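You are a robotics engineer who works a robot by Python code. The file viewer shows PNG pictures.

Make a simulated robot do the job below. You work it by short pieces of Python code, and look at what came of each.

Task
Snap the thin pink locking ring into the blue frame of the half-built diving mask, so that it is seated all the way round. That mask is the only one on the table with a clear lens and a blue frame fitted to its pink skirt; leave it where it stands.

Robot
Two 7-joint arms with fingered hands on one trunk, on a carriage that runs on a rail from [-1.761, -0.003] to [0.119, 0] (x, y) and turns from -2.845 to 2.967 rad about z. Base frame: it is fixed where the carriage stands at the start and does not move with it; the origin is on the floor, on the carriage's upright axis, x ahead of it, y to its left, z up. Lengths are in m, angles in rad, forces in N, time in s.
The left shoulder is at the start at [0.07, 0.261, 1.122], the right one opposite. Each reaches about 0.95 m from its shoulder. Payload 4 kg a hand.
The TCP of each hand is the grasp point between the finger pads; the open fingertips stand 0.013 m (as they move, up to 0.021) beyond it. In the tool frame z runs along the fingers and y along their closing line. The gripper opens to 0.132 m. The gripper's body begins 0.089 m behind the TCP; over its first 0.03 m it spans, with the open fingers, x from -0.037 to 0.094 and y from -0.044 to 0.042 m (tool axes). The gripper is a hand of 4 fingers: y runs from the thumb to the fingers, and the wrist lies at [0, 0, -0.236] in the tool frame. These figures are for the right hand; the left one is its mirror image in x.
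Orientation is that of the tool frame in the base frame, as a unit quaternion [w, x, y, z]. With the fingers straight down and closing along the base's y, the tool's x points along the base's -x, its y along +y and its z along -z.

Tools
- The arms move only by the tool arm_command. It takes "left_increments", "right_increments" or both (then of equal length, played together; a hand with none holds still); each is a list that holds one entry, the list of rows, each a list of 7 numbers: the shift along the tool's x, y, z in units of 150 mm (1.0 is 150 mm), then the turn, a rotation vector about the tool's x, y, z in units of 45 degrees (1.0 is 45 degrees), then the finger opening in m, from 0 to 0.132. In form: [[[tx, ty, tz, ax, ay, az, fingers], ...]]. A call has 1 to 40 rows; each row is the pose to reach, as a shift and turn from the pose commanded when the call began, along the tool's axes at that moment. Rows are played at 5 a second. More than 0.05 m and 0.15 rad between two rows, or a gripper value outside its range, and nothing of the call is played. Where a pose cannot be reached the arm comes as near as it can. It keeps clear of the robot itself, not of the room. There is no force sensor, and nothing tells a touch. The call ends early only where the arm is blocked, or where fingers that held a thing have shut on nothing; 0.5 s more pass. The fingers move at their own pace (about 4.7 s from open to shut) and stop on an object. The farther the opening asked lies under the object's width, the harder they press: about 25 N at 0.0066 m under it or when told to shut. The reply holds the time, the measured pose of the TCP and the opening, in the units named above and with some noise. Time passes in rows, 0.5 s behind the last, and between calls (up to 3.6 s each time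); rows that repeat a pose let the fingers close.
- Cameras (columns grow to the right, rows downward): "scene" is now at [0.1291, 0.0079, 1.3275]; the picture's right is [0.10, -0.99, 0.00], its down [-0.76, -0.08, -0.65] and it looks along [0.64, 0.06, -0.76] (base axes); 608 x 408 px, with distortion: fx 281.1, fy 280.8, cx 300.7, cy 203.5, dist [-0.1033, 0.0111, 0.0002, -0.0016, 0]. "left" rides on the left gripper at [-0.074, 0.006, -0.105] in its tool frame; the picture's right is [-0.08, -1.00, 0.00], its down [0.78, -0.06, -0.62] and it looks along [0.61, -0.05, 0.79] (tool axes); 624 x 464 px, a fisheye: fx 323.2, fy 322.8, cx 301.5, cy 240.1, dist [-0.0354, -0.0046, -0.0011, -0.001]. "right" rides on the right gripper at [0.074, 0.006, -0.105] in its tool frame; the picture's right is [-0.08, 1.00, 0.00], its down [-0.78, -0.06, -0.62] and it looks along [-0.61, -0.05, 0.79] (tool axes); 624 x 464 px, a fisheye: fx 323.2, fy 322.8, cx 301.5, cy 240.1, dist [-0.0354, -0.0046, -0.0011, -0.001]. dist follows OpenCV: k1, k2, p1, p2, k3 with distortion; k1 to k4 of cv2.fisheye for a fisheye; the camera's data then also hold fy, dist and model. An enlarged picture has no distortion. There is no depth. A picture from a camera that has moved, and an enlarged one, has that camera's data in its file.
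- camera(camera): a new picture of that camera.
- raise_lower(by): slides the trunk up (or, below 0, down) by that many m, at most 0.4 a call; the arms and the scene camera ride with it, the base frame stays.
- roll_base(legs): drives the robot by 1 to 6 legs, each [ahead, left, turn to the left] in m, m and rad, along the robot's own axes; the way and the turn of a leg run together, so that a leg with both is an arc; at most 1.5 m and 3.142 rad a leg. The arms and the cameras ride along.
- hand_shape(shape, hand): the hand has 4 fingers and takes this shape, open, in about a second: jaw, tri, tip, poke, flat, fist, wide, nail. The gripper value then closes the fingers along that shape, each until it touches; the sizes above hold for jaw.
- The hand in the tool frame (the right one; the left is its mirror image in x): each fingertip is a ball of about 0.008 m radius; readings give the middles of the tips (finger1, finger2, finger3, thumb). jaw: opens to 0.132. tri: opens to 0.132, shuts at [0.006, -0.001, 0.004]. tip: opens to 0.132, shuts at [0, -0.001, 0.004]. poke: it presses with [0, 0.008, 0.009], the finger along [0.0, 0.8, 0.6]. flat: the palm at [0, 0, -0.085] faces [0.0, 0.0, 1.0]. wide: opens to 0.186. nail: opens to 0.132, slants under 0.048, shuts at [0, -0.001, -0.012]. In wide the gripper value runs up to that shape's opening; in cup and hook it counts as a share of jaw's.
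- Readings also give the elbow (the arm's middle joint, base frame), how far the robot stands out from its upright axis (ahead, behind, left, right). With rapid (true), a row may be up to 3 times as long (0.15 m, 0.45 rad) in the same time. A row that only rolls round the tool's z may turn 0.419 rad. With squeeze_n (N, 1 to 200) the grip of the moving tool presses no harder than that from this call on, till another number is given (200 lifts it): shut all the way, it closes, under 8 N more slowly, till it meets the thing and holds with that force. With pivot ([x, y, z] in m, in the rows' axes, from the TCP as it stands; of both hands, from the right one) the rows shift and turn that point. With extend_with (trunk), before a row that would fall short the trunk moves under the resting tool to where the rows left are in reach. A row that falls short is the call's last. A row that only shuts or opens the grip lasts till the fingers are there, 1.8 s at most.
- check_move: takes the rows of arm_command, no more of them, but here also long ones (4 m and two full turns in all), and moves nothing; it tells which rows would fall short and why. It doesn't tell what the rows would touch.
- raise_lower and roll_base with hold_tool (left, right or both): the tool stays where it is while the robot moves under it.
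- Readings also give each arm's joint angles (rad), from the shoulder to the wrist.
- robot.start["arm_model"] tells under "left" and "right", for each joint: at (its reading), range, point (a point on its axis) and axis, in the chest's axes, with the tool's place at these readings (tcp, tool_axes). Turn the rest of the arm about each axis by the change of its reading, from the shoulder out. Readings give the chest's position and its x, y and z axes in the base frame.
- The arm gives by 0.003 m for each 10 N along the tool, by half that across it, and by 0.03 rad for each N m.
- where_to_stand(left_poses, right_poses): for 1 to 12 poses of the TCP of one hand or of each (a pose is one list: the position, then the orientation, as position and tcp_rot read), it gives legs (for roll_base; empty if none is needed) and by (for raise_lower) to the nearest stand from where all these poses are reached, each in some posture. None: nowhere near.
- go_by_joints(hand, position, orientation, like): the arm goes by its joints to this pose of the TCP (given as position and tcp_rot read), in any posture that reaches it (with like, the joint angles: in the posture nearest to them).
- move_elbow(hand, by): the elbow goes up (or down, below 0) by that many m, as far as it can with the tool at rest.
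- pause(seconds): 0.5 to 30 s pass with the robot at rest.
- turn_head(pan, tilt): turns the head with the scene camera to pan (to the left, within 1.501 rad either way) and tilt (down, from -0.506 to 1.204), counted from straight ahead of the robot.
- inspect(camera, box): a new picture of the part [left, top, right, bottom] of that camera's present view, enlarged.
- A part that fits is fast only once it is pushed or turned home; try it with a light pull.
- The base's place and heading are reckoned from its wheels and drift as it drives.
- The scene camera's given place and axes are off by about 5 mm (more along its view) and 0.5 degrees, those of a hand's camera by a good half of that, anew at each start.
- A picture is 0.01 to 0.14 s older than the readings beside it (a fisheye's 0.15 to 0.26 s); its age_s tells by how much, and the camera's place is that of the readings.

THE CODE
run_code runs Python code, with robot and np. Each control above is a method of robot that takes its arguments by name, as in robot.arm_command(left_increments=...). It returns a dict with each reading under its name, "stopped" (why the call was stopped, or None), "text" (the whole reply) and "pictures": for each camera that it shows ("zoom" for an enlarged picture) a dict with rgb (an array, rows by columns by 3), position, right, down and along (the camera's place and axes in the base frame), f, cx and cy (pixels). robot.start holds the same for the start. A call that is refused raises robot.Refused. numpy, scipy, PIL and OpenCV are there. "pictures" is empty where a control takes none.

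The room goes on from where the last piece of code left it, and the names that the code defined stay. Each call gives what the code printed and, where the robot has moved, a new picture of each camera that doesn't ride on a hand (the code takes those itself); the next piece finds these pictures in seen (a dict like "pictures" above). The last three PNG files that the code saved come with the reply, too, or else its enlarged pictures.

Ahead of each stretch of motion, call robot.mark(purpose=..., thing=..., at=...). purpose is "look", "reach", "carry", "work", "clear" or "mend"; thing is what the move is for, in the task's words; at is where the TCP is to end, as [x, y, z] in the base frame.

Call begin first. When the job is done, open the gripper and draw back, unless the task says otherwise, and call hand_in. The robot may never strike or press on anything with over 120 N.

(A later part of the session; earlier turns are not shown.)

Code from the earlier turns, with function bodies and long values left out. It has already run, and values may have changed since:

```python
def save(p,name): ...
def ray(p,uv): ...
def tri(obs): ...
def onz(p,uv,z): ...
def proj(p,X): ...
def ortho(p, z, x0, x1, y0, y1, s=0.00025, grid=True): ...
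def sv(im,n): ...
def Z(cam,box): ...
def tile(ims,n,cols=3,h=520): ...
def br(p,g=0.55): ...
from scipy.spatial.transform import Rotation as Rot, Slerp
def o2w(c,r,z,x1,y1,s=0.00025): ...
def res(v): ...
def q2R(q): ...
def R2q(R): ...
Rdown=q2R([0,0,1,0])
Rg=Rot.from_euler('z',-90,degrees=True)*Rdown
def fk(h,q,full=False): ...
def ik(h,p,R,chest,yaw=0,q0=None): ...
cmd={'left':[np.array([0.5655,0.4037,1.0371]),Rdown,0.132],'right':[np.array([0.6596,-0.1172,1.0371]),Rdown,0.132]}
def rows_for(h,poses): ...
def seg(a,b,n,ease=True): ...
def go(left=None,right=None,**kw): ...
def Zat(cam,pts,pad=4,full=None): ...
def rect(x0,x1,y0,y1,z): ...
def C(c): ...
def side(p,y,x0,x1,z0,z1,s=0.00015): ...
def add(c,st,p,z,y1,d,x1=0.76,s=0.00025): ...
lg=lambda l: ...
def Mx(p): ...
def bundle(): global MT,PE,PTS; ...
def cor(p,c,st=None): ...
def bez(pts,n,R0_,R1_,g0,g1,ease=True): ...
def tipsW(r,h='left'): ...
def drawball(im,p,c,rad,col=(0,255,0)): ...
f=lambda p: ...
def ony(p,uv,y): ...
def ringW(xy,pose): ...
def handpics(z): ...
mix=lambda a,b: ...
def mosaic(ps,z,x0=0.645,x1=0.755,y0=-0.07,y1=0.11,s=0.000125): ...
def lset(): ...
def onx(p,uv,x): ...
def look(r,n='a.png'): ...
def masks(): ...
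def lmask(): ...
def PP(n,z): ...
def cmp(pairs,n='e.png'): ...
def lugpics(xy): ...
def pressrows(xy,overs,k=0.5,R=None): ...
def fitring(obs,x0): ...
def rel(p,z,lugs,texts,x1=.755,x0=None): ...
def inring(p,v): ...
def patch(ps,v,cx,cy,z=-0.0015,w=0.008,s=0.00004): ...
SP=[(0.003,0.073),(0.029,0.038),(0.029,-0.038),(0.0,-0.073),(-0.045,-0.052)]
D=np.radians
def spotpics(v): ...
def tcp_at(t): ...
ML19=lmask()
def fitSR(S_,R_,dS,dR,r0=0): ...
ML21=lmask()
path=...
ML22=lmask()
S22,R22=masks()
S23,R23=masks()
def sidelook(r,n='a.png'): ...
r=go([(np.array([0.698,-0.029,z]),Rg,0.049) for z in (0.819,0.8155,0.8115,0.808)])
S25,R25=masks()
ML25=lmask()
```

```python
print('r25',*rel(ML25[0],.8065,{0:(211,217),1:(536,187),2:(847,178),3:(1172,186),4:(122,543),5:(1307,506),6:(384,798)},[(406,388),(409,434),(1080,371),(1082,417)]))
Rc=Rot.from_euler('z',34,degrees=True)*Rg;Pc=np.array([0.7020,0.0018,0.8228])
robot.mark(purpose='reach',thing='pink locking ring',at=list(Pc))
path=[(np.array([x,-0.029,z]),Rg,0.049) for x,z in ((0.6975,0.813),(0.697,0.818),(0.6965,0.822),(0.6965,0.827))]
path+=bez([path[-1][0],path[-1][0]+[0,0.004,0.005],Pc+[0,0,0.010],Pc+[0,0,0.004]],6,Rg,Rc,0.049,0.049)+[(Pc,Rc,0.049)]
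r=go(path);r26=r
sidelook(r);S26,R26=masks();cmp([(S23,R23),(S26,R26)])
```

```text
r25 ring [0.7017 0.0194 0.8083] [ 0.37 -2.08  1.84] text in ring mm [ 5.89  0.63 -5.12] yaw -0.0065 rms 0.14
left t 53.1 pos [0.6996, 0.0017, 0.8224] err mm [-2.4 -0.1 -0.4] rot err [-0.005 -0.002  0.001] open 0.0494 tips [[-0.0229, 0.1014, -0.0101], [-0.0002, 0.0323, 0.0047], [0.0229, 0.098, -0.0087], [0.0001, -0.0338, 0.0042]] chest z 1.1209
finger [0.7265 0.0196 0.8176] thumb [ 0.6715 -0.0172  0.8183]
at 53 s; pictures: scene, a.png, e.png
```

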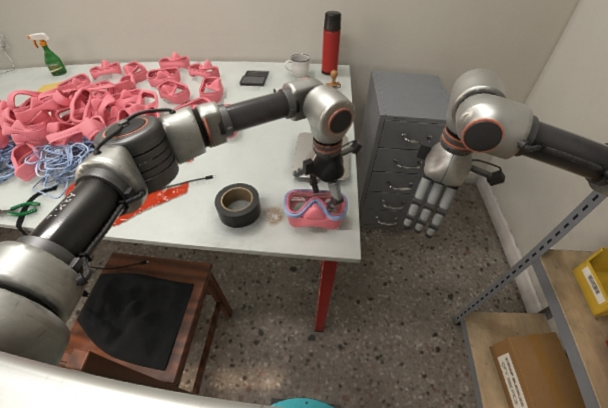

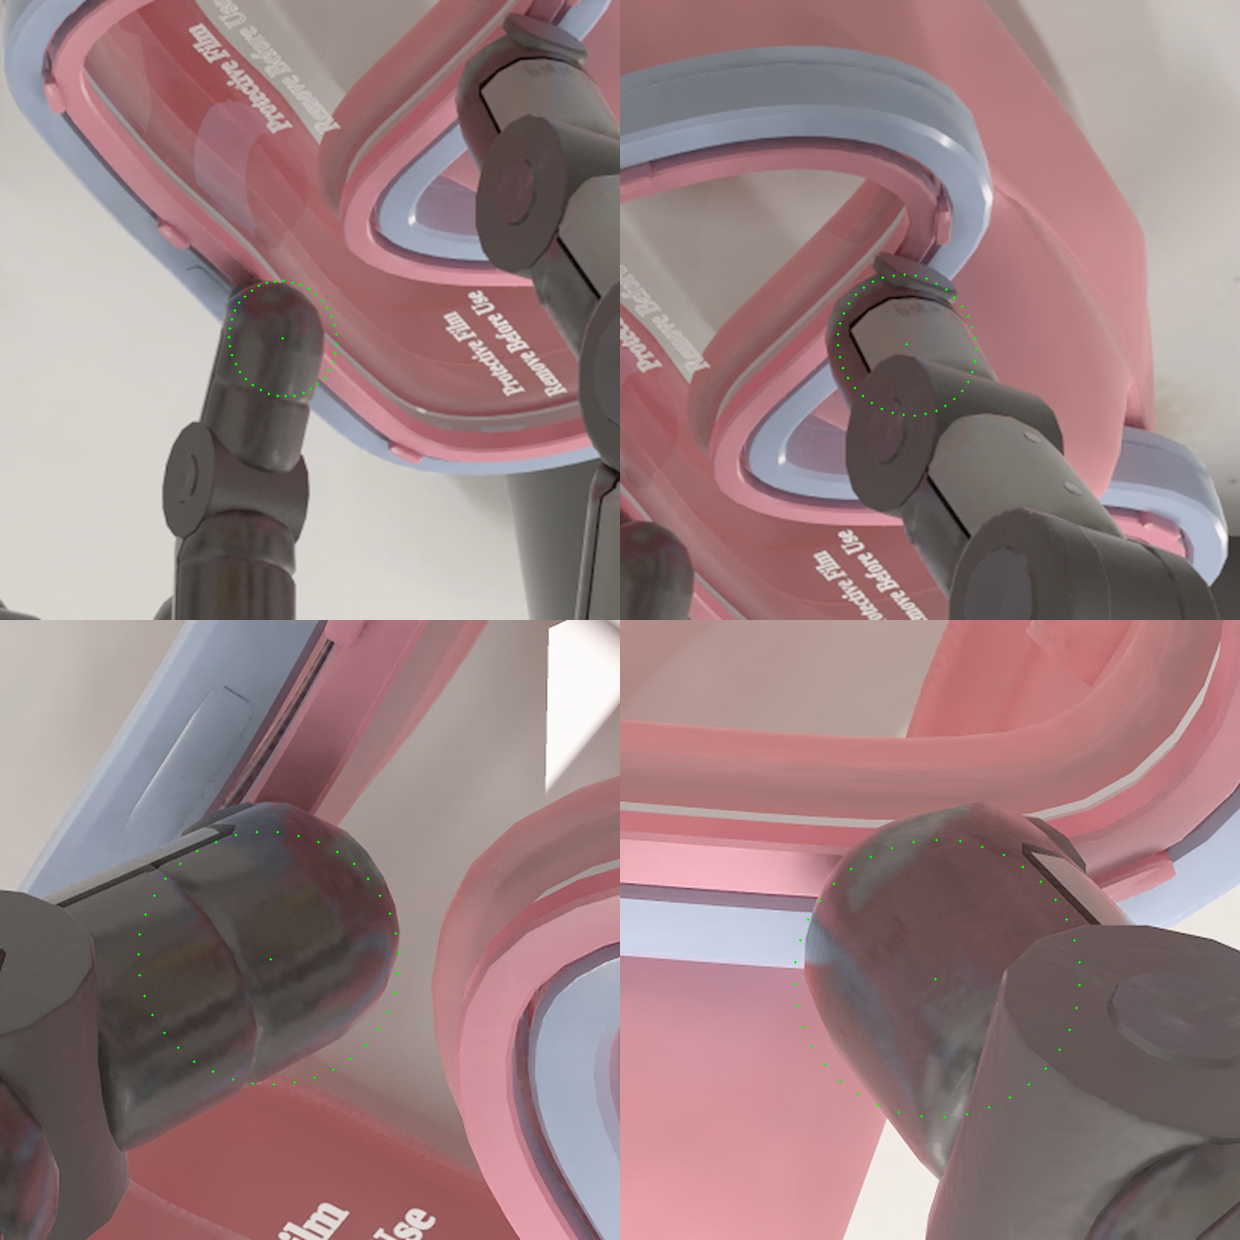

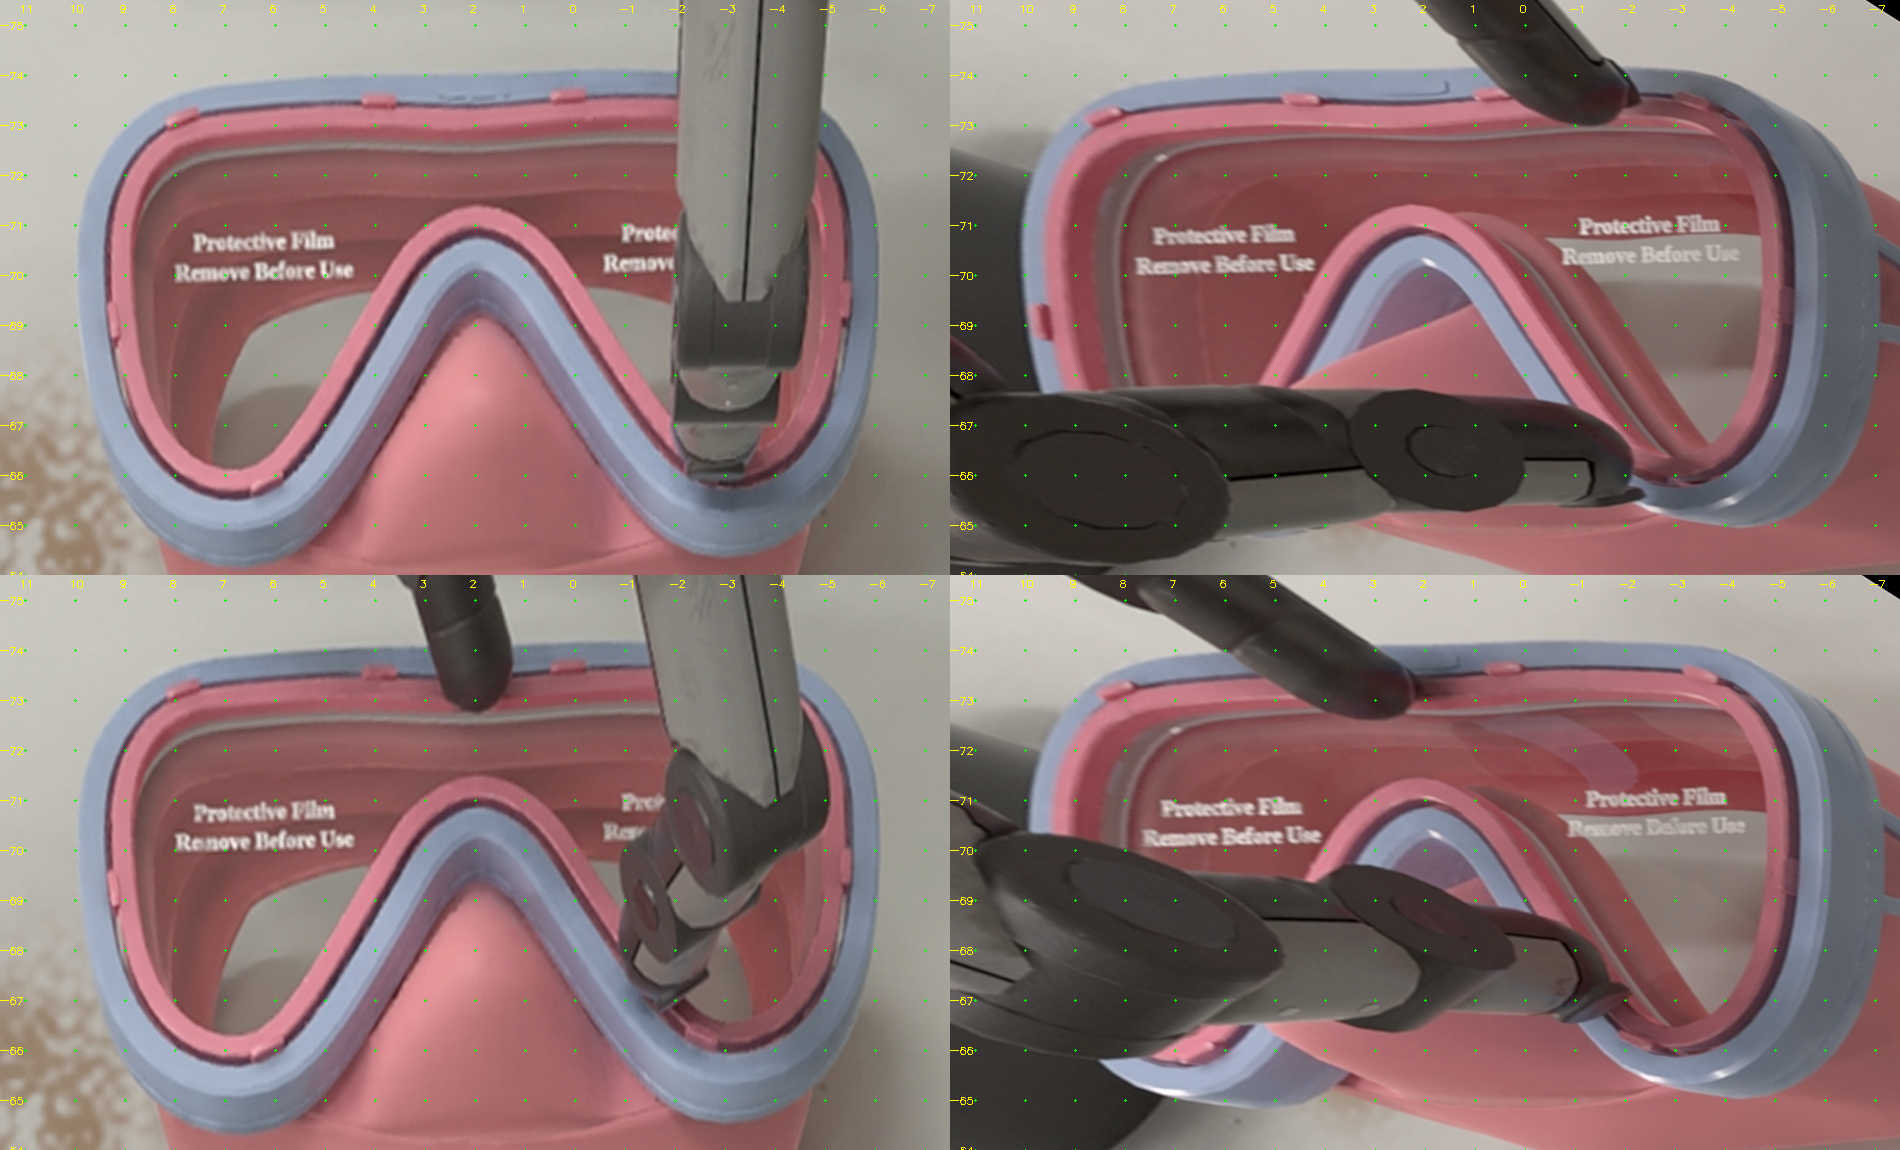

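```python
robot.mark(purpose='work',thing='pink locking ring',at=[0.705,0.002,0.809])
r=go([(np.array([x,0.002,z]),Rc,0.049) for x,z in ((0.703,0.820),(0.7036,0.8165),(0.7044,0.8125),(0.705,0.809))]);r27=r
sidelook(r);S27,R27=masks();cmp([(S26,R26),(S27,R27)])
```

```text
left t 54.4 pos [0.7021, 0.0024, 0.8228] err mm [-2.9  0.4 13.8] rot err [-0.009  0.    -0.002] open 0.0516 tips [[-0.0231, 0.102, -0.0115], [-0.0004, 0.0319, 0.004], [0.0228, 0.099, -0.0089], [-0.0002, -0.0354, 0.0031]] chest z 1.121
finger [0.7288 0.0198 0.8186] thumb [ 0.6728 -0.0175  0.8199]
at 54 s; pictures: scene, a.png, e.png
```

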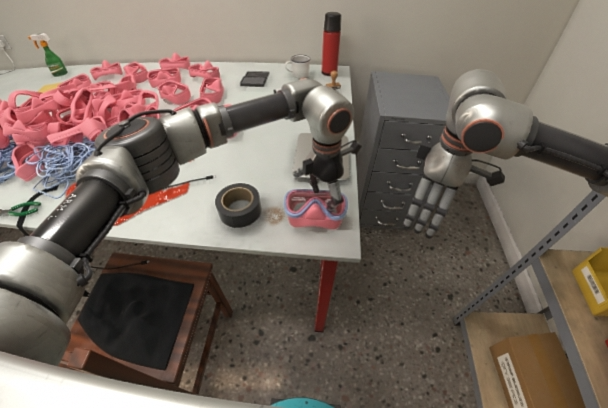

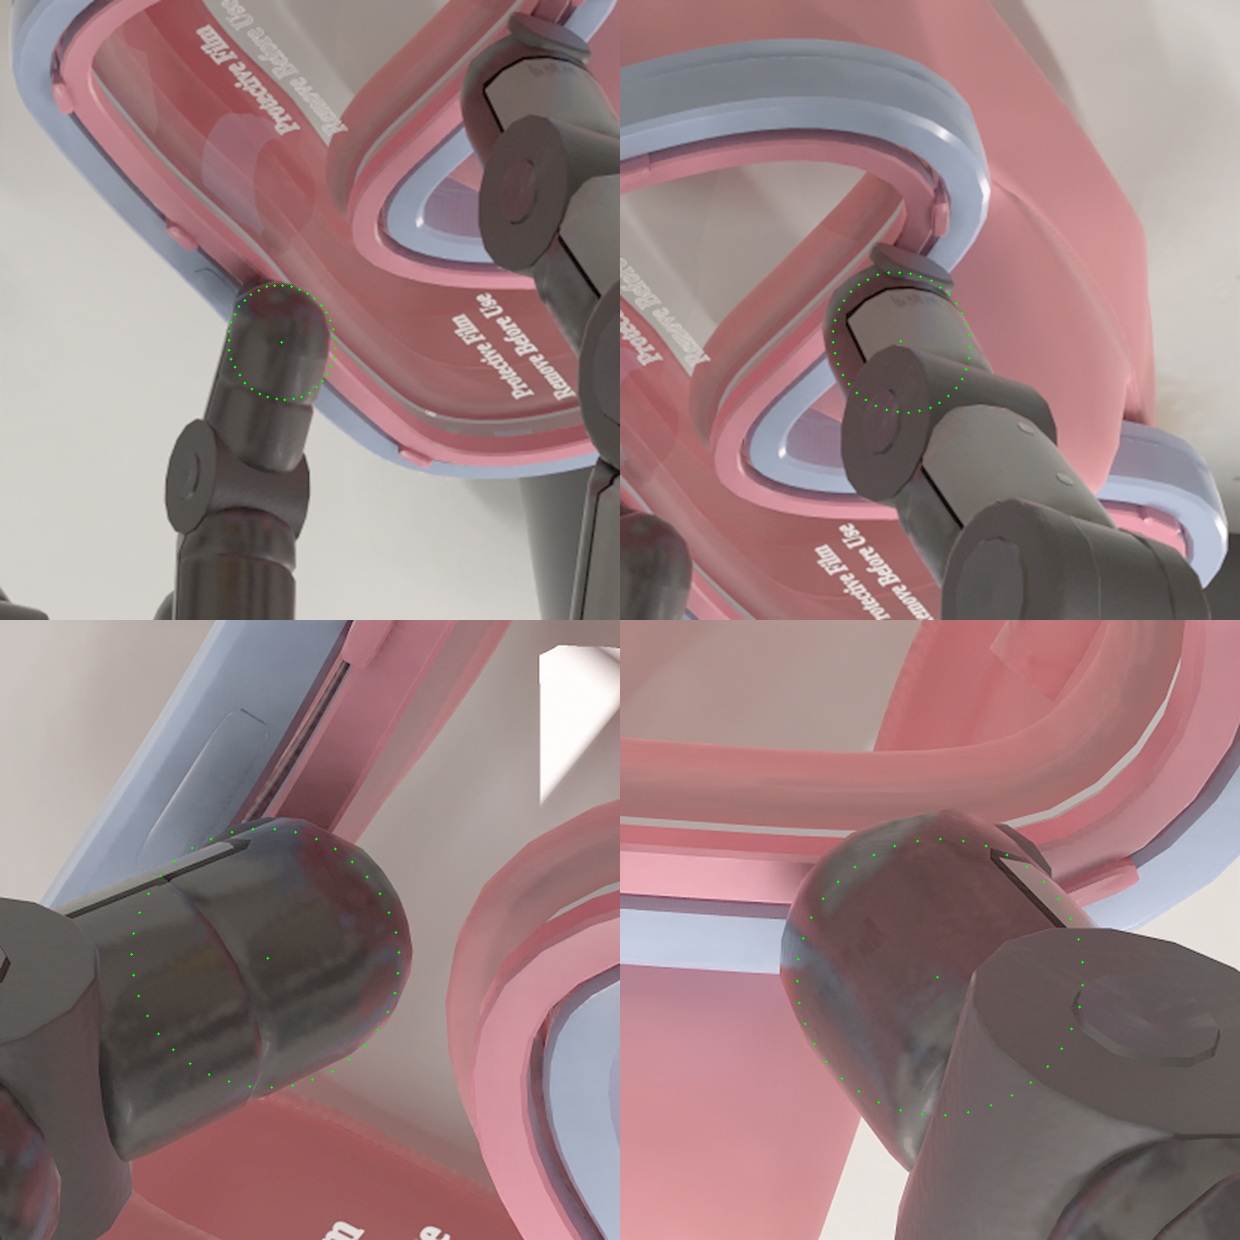

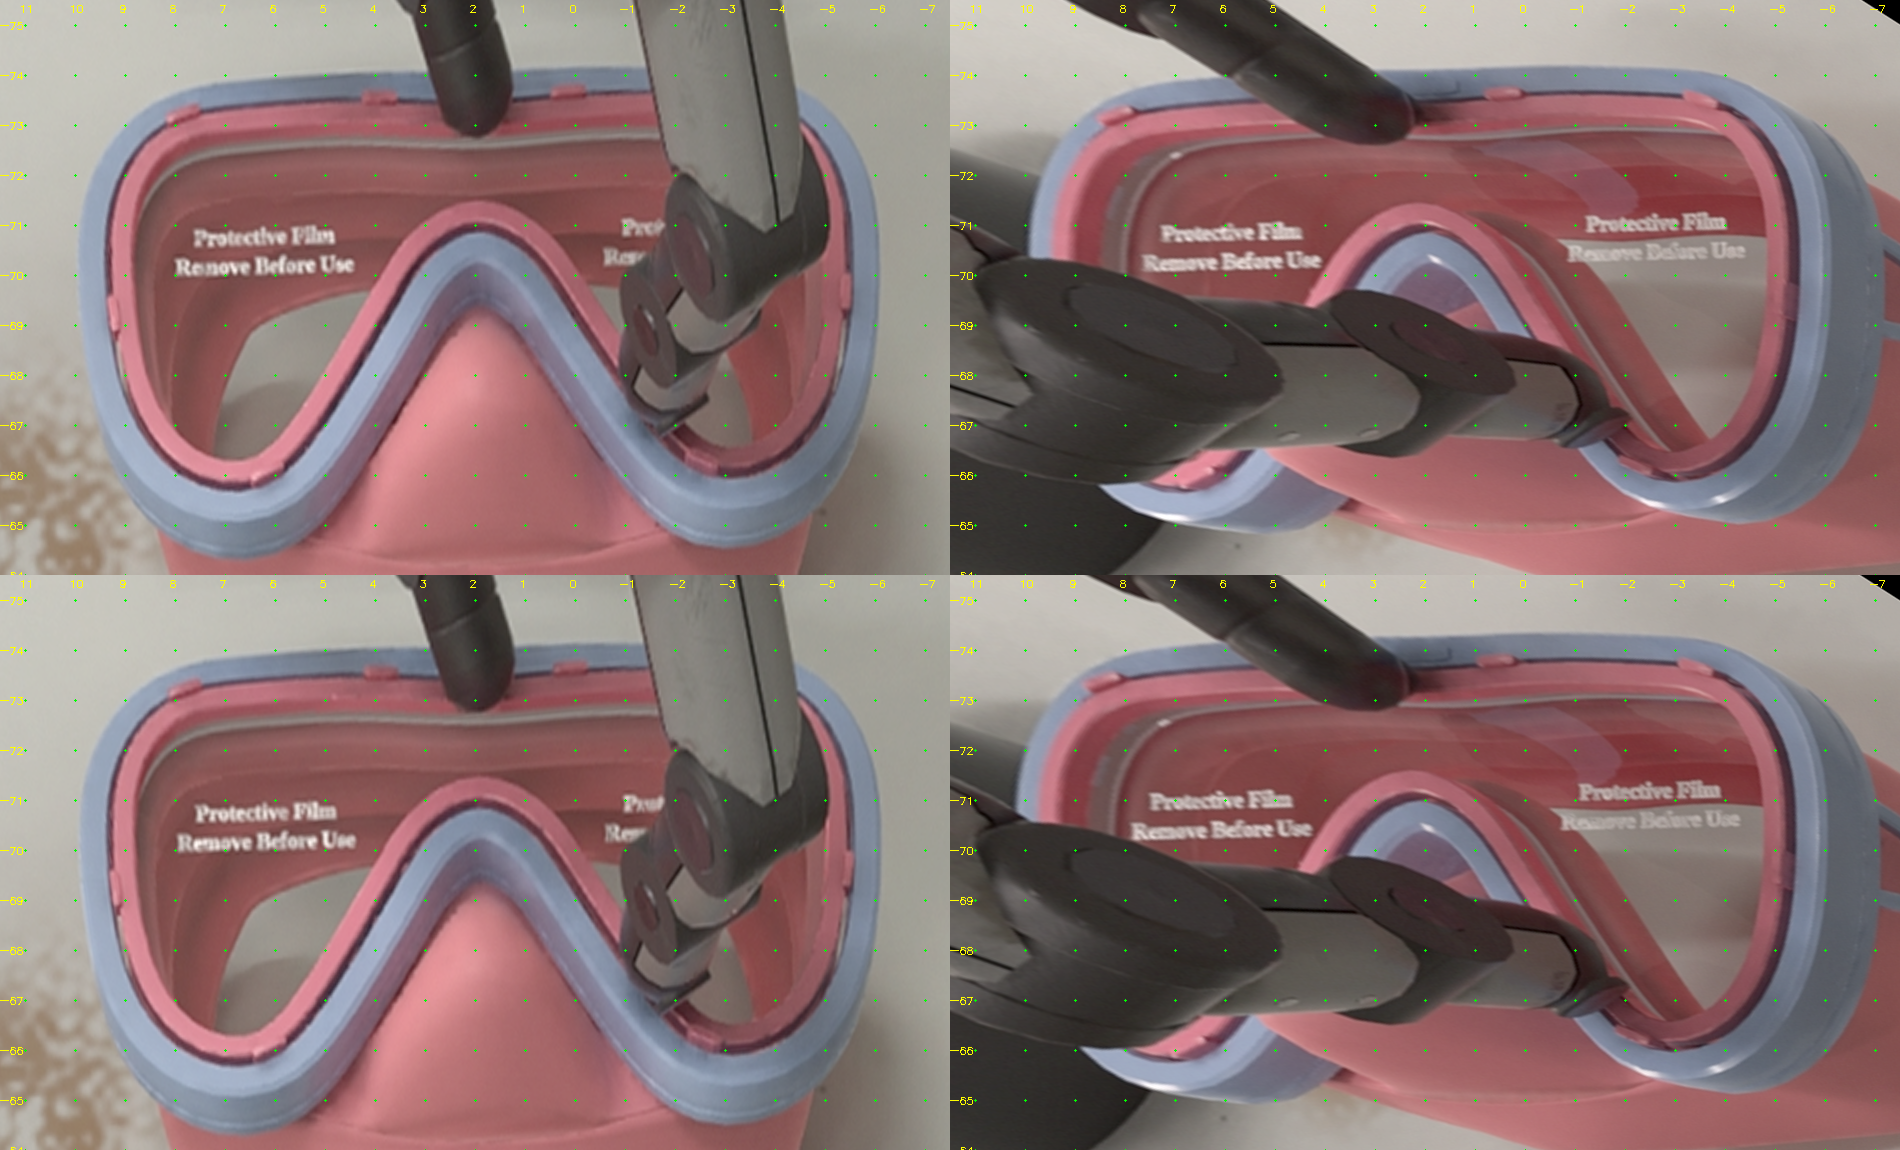

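```python
Pl=np.array([0.6960,0.0668,0.8228]);Rl=Rot.from_euler('z',3,degrees=True)*Rg
robot.mark(purpose='reach',thing='pink locking ring',at=list(Pl))
path=[(np.array([x,0.002,z]),Rc,0.049) for x,z in ((0.704,0.815),(0.703,0.822))]
path+=bez([path[-1][0],[0.703,-0.002,0.862],Pl+[0,0.002,0.038],Pl],9,Rc,Rl,0.049,0.049)
print(np.array([p+R.apply([0,-0.036,0.0145]) for p,R,g in path]))
r=go(path);r28=r
sidelook(r);S28,R28=masks();cmp([(S28,R28)])
```

```text
[[ 0.6742 -0.0181  0.8005]
 [ 0.6732 -0.0181  0.8075]
 [ 0.6723 -0.0167  0.8156]
 [ 0.6708 -0.0113  0.8247]
 [ 0.6688 -0.0008  0.8323]
 [ 0.6665  0.014   0.8366]
 [ 0.6642  0.0305  0.8366]
 [ 0.6623  0.0456  0.8323]
 [ 0.6609  0.0567  0.8248]
 [ 0.6603  0.0628  0.816 ]
 [ 0.66    0.0649  0.8083]]
left t 57.1 pos [0.6964, 0.0659, 0.8232] err mm [ 0.4 -0.9  0.4] rot err [ 0.001 -0.001 -0.004] open 0.0488 tips [[-0.0225, 0.097, -0.0083], [0.0003, 0.0324, 0.0054], [0.0229, 0.1036, -0.0112], [-0.0007, -0.0343, 0.0037]] chest z 1.1212
finger [0.7288 0.0678 0.8178] thumb [0.6622 0.0636 0.8194]
at 57 s; pictures: scene, a.png, e.png
```

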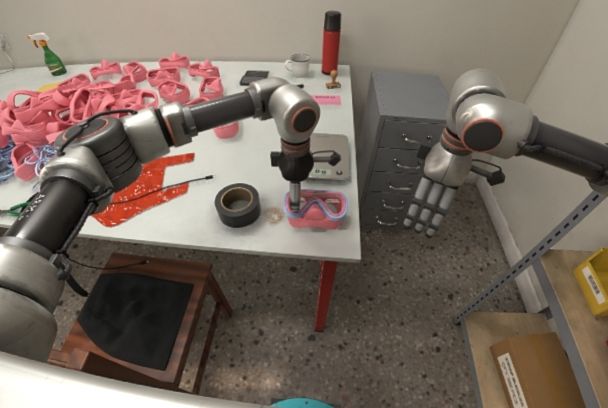

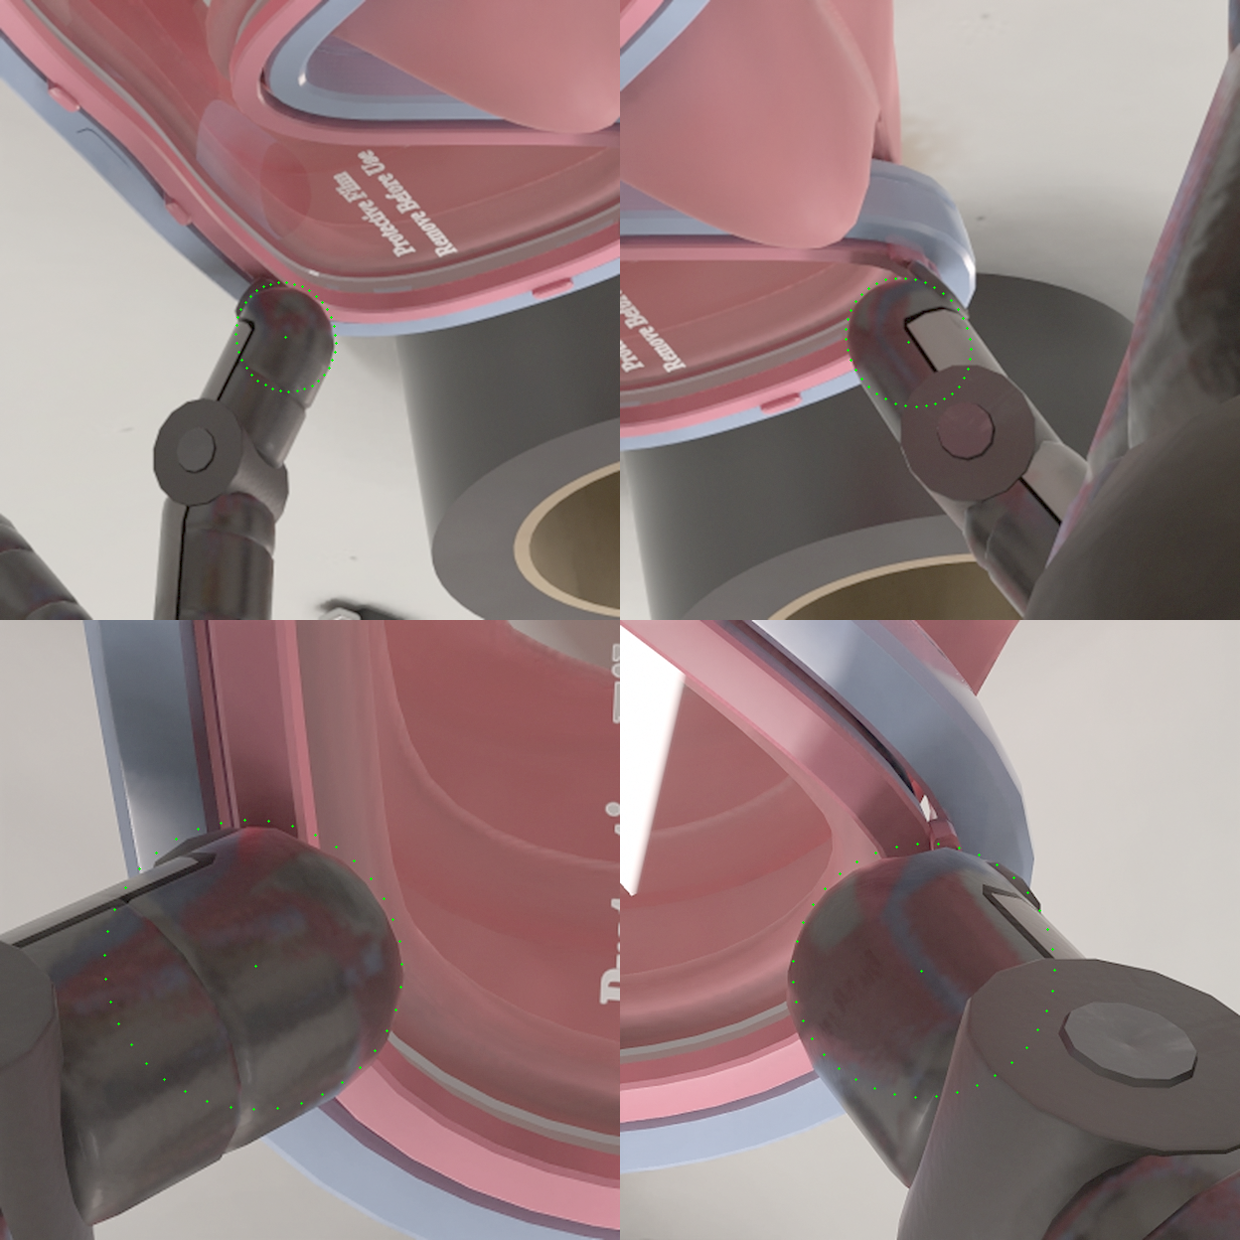

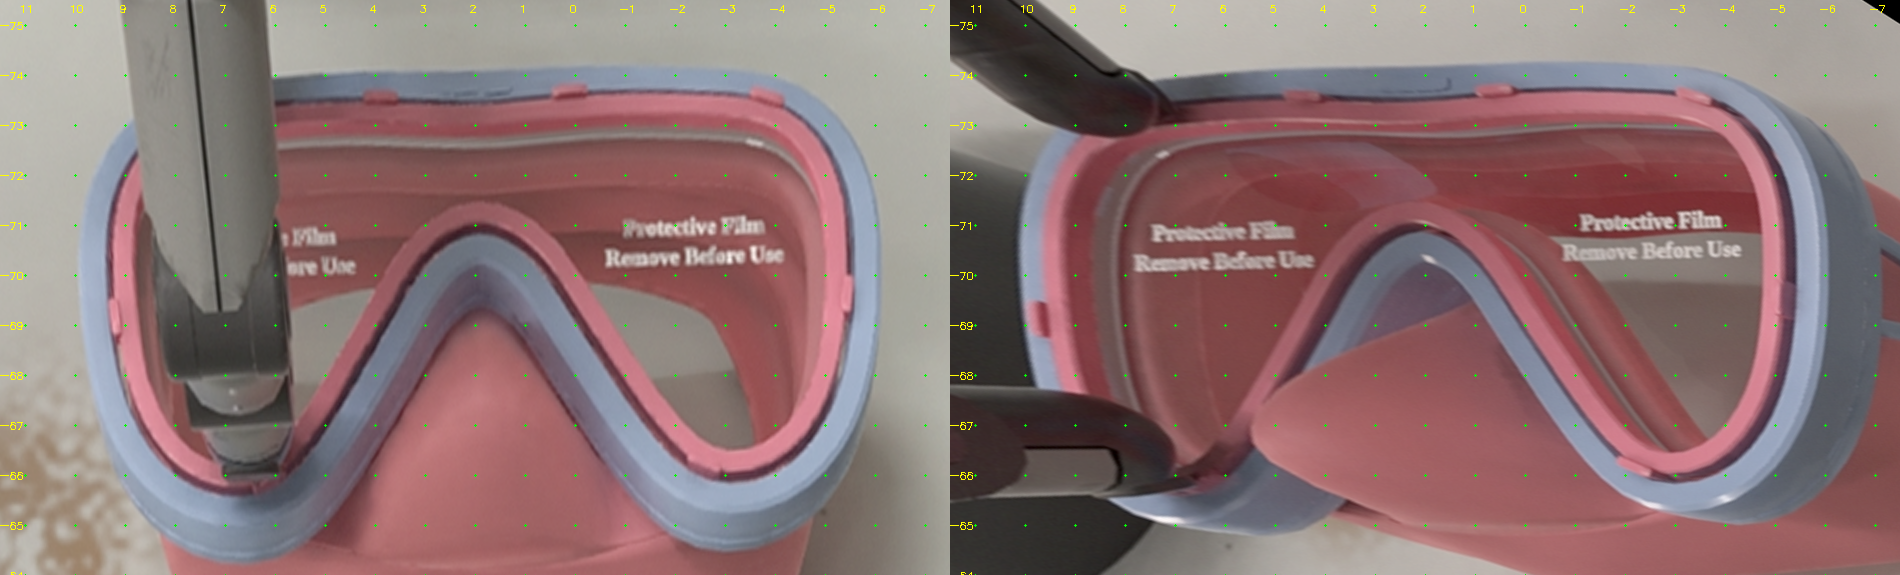

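```python
robot.mark(purpose='work',thing='pink locking ring',at=[0.6975,0.068,0.809])
r=go([(np.array([x,0.068,z]),Rl,0.049) for x,z in ((0.696,0.820),(0.6964,0.8165),(0.697,0.8125),(0.6975,0.809))]);r29=r
sidelook(r);S29,R29=masks();cmp([(S28,R28),(S29,R29)])
```

```text
left t 58.4 pos [0.694, 0.066, 0.819] err mm [-3.5 -2.  10. ] rot err [-0.     0.003 -0.006] open 0.0467 tips [[-0.0236, 0.0983, -0.0095], [-0.0002, 0.0277, 0.0043], [0.0229, 0.1036, -0.0112], [0.0003, -0.0339, 0.0025]] chest z 1.1225
finger [0.7217 0.0671 0.8146] thumb [0.6601 0.0647 0.8166]
at 58 s; pictures: scene, a.png, e.png
```

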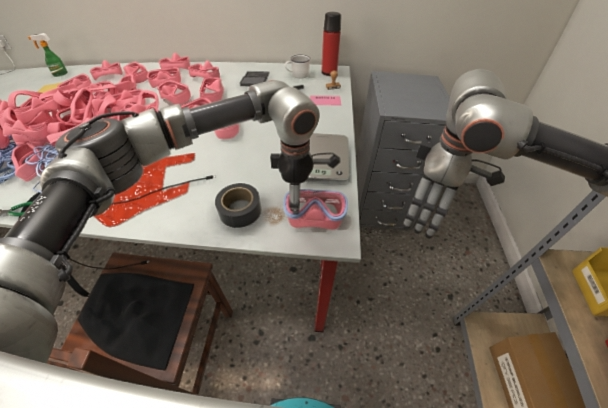

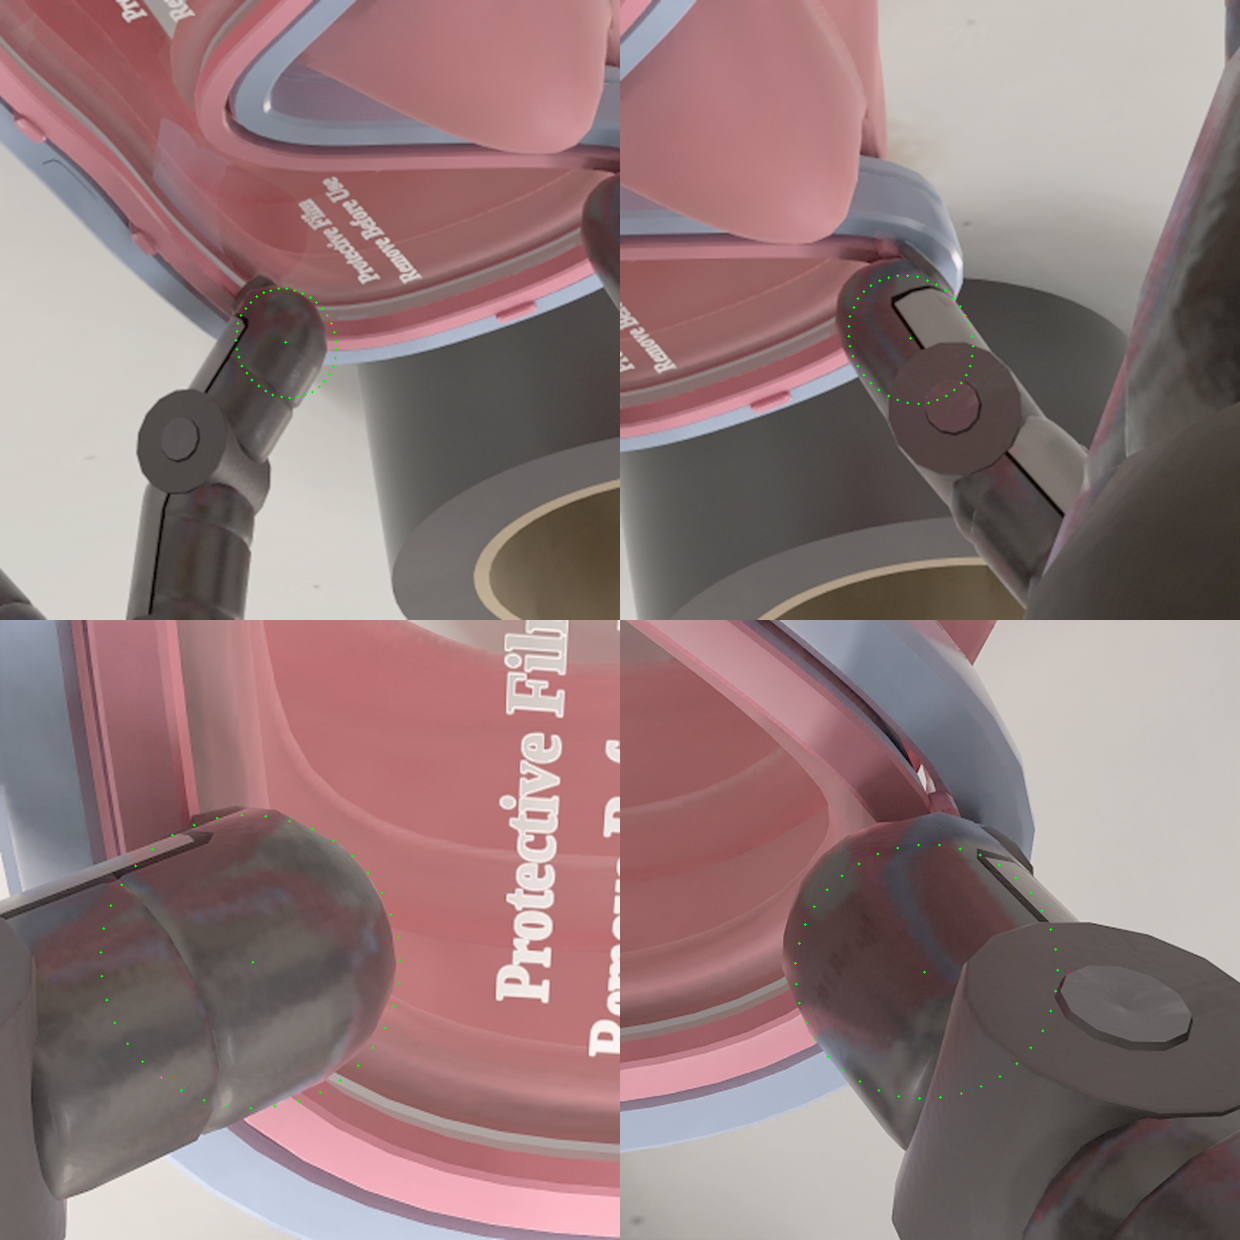

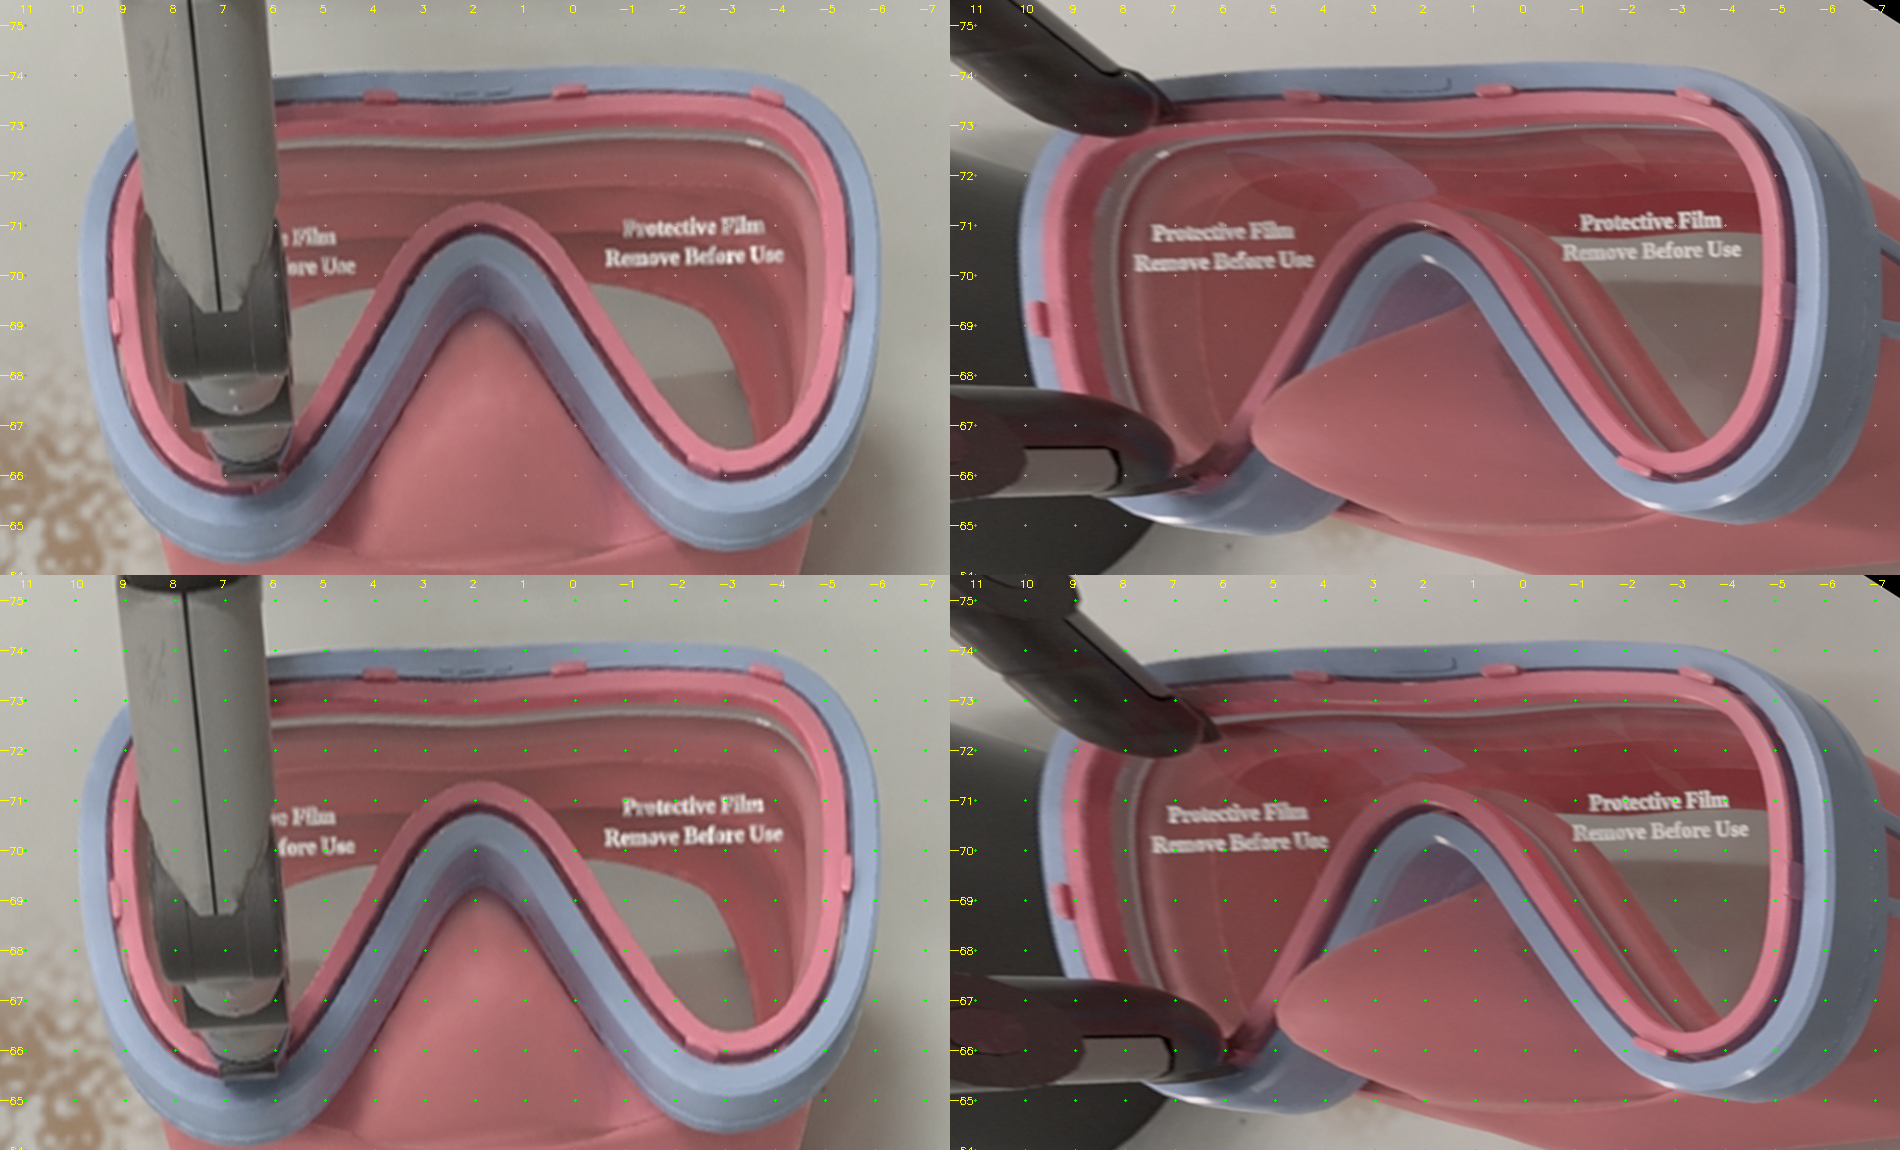

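```python
ML29=[cor(Zat('left',rect(.645,.745,y0,y1,.806)),'L') for y0,y1 in ((-.01,.105),(-.01,.05),(.045,.105))]
sv(mosaic(ML29,0.8065),'c.png')
v22=np.r_[0.7034,0.019,0.8089,D([0.43,-0.68,1.62])];v25=np.r_[0.7017,0.0194,0.8083,D([0.37,-2.08,1.84])];v19=np.r_[0.7002,0.018,0.8082,D([0.15,-4.9,0.49])]
x=rel(ML21[0],.8065,{0:(211,222),1:(545,199),2:(862,193),3:(1184,204),4:(100,548)},[(384,376),(385,422),(1070,362),None]);print('r21',*x);v21=np.r_[x[1],D(x[2])]
sv(np.vstack([np.hstack([patch(ps,v,*c) for c in SP]) for ps,v in ((ML19,v19),(ML21,v21),(ML22,v22),(ML25,v25))]),'a.png')
```

```text
r21 ring [0.7019 0.0196 0.8086] [ 1.83 -2.51  0.43] text in ring mm [ 5.63  0.14 -4.6 ] yaw -0.0029 rms 0.06
at 58 s; pictures: c.png, a.png
```

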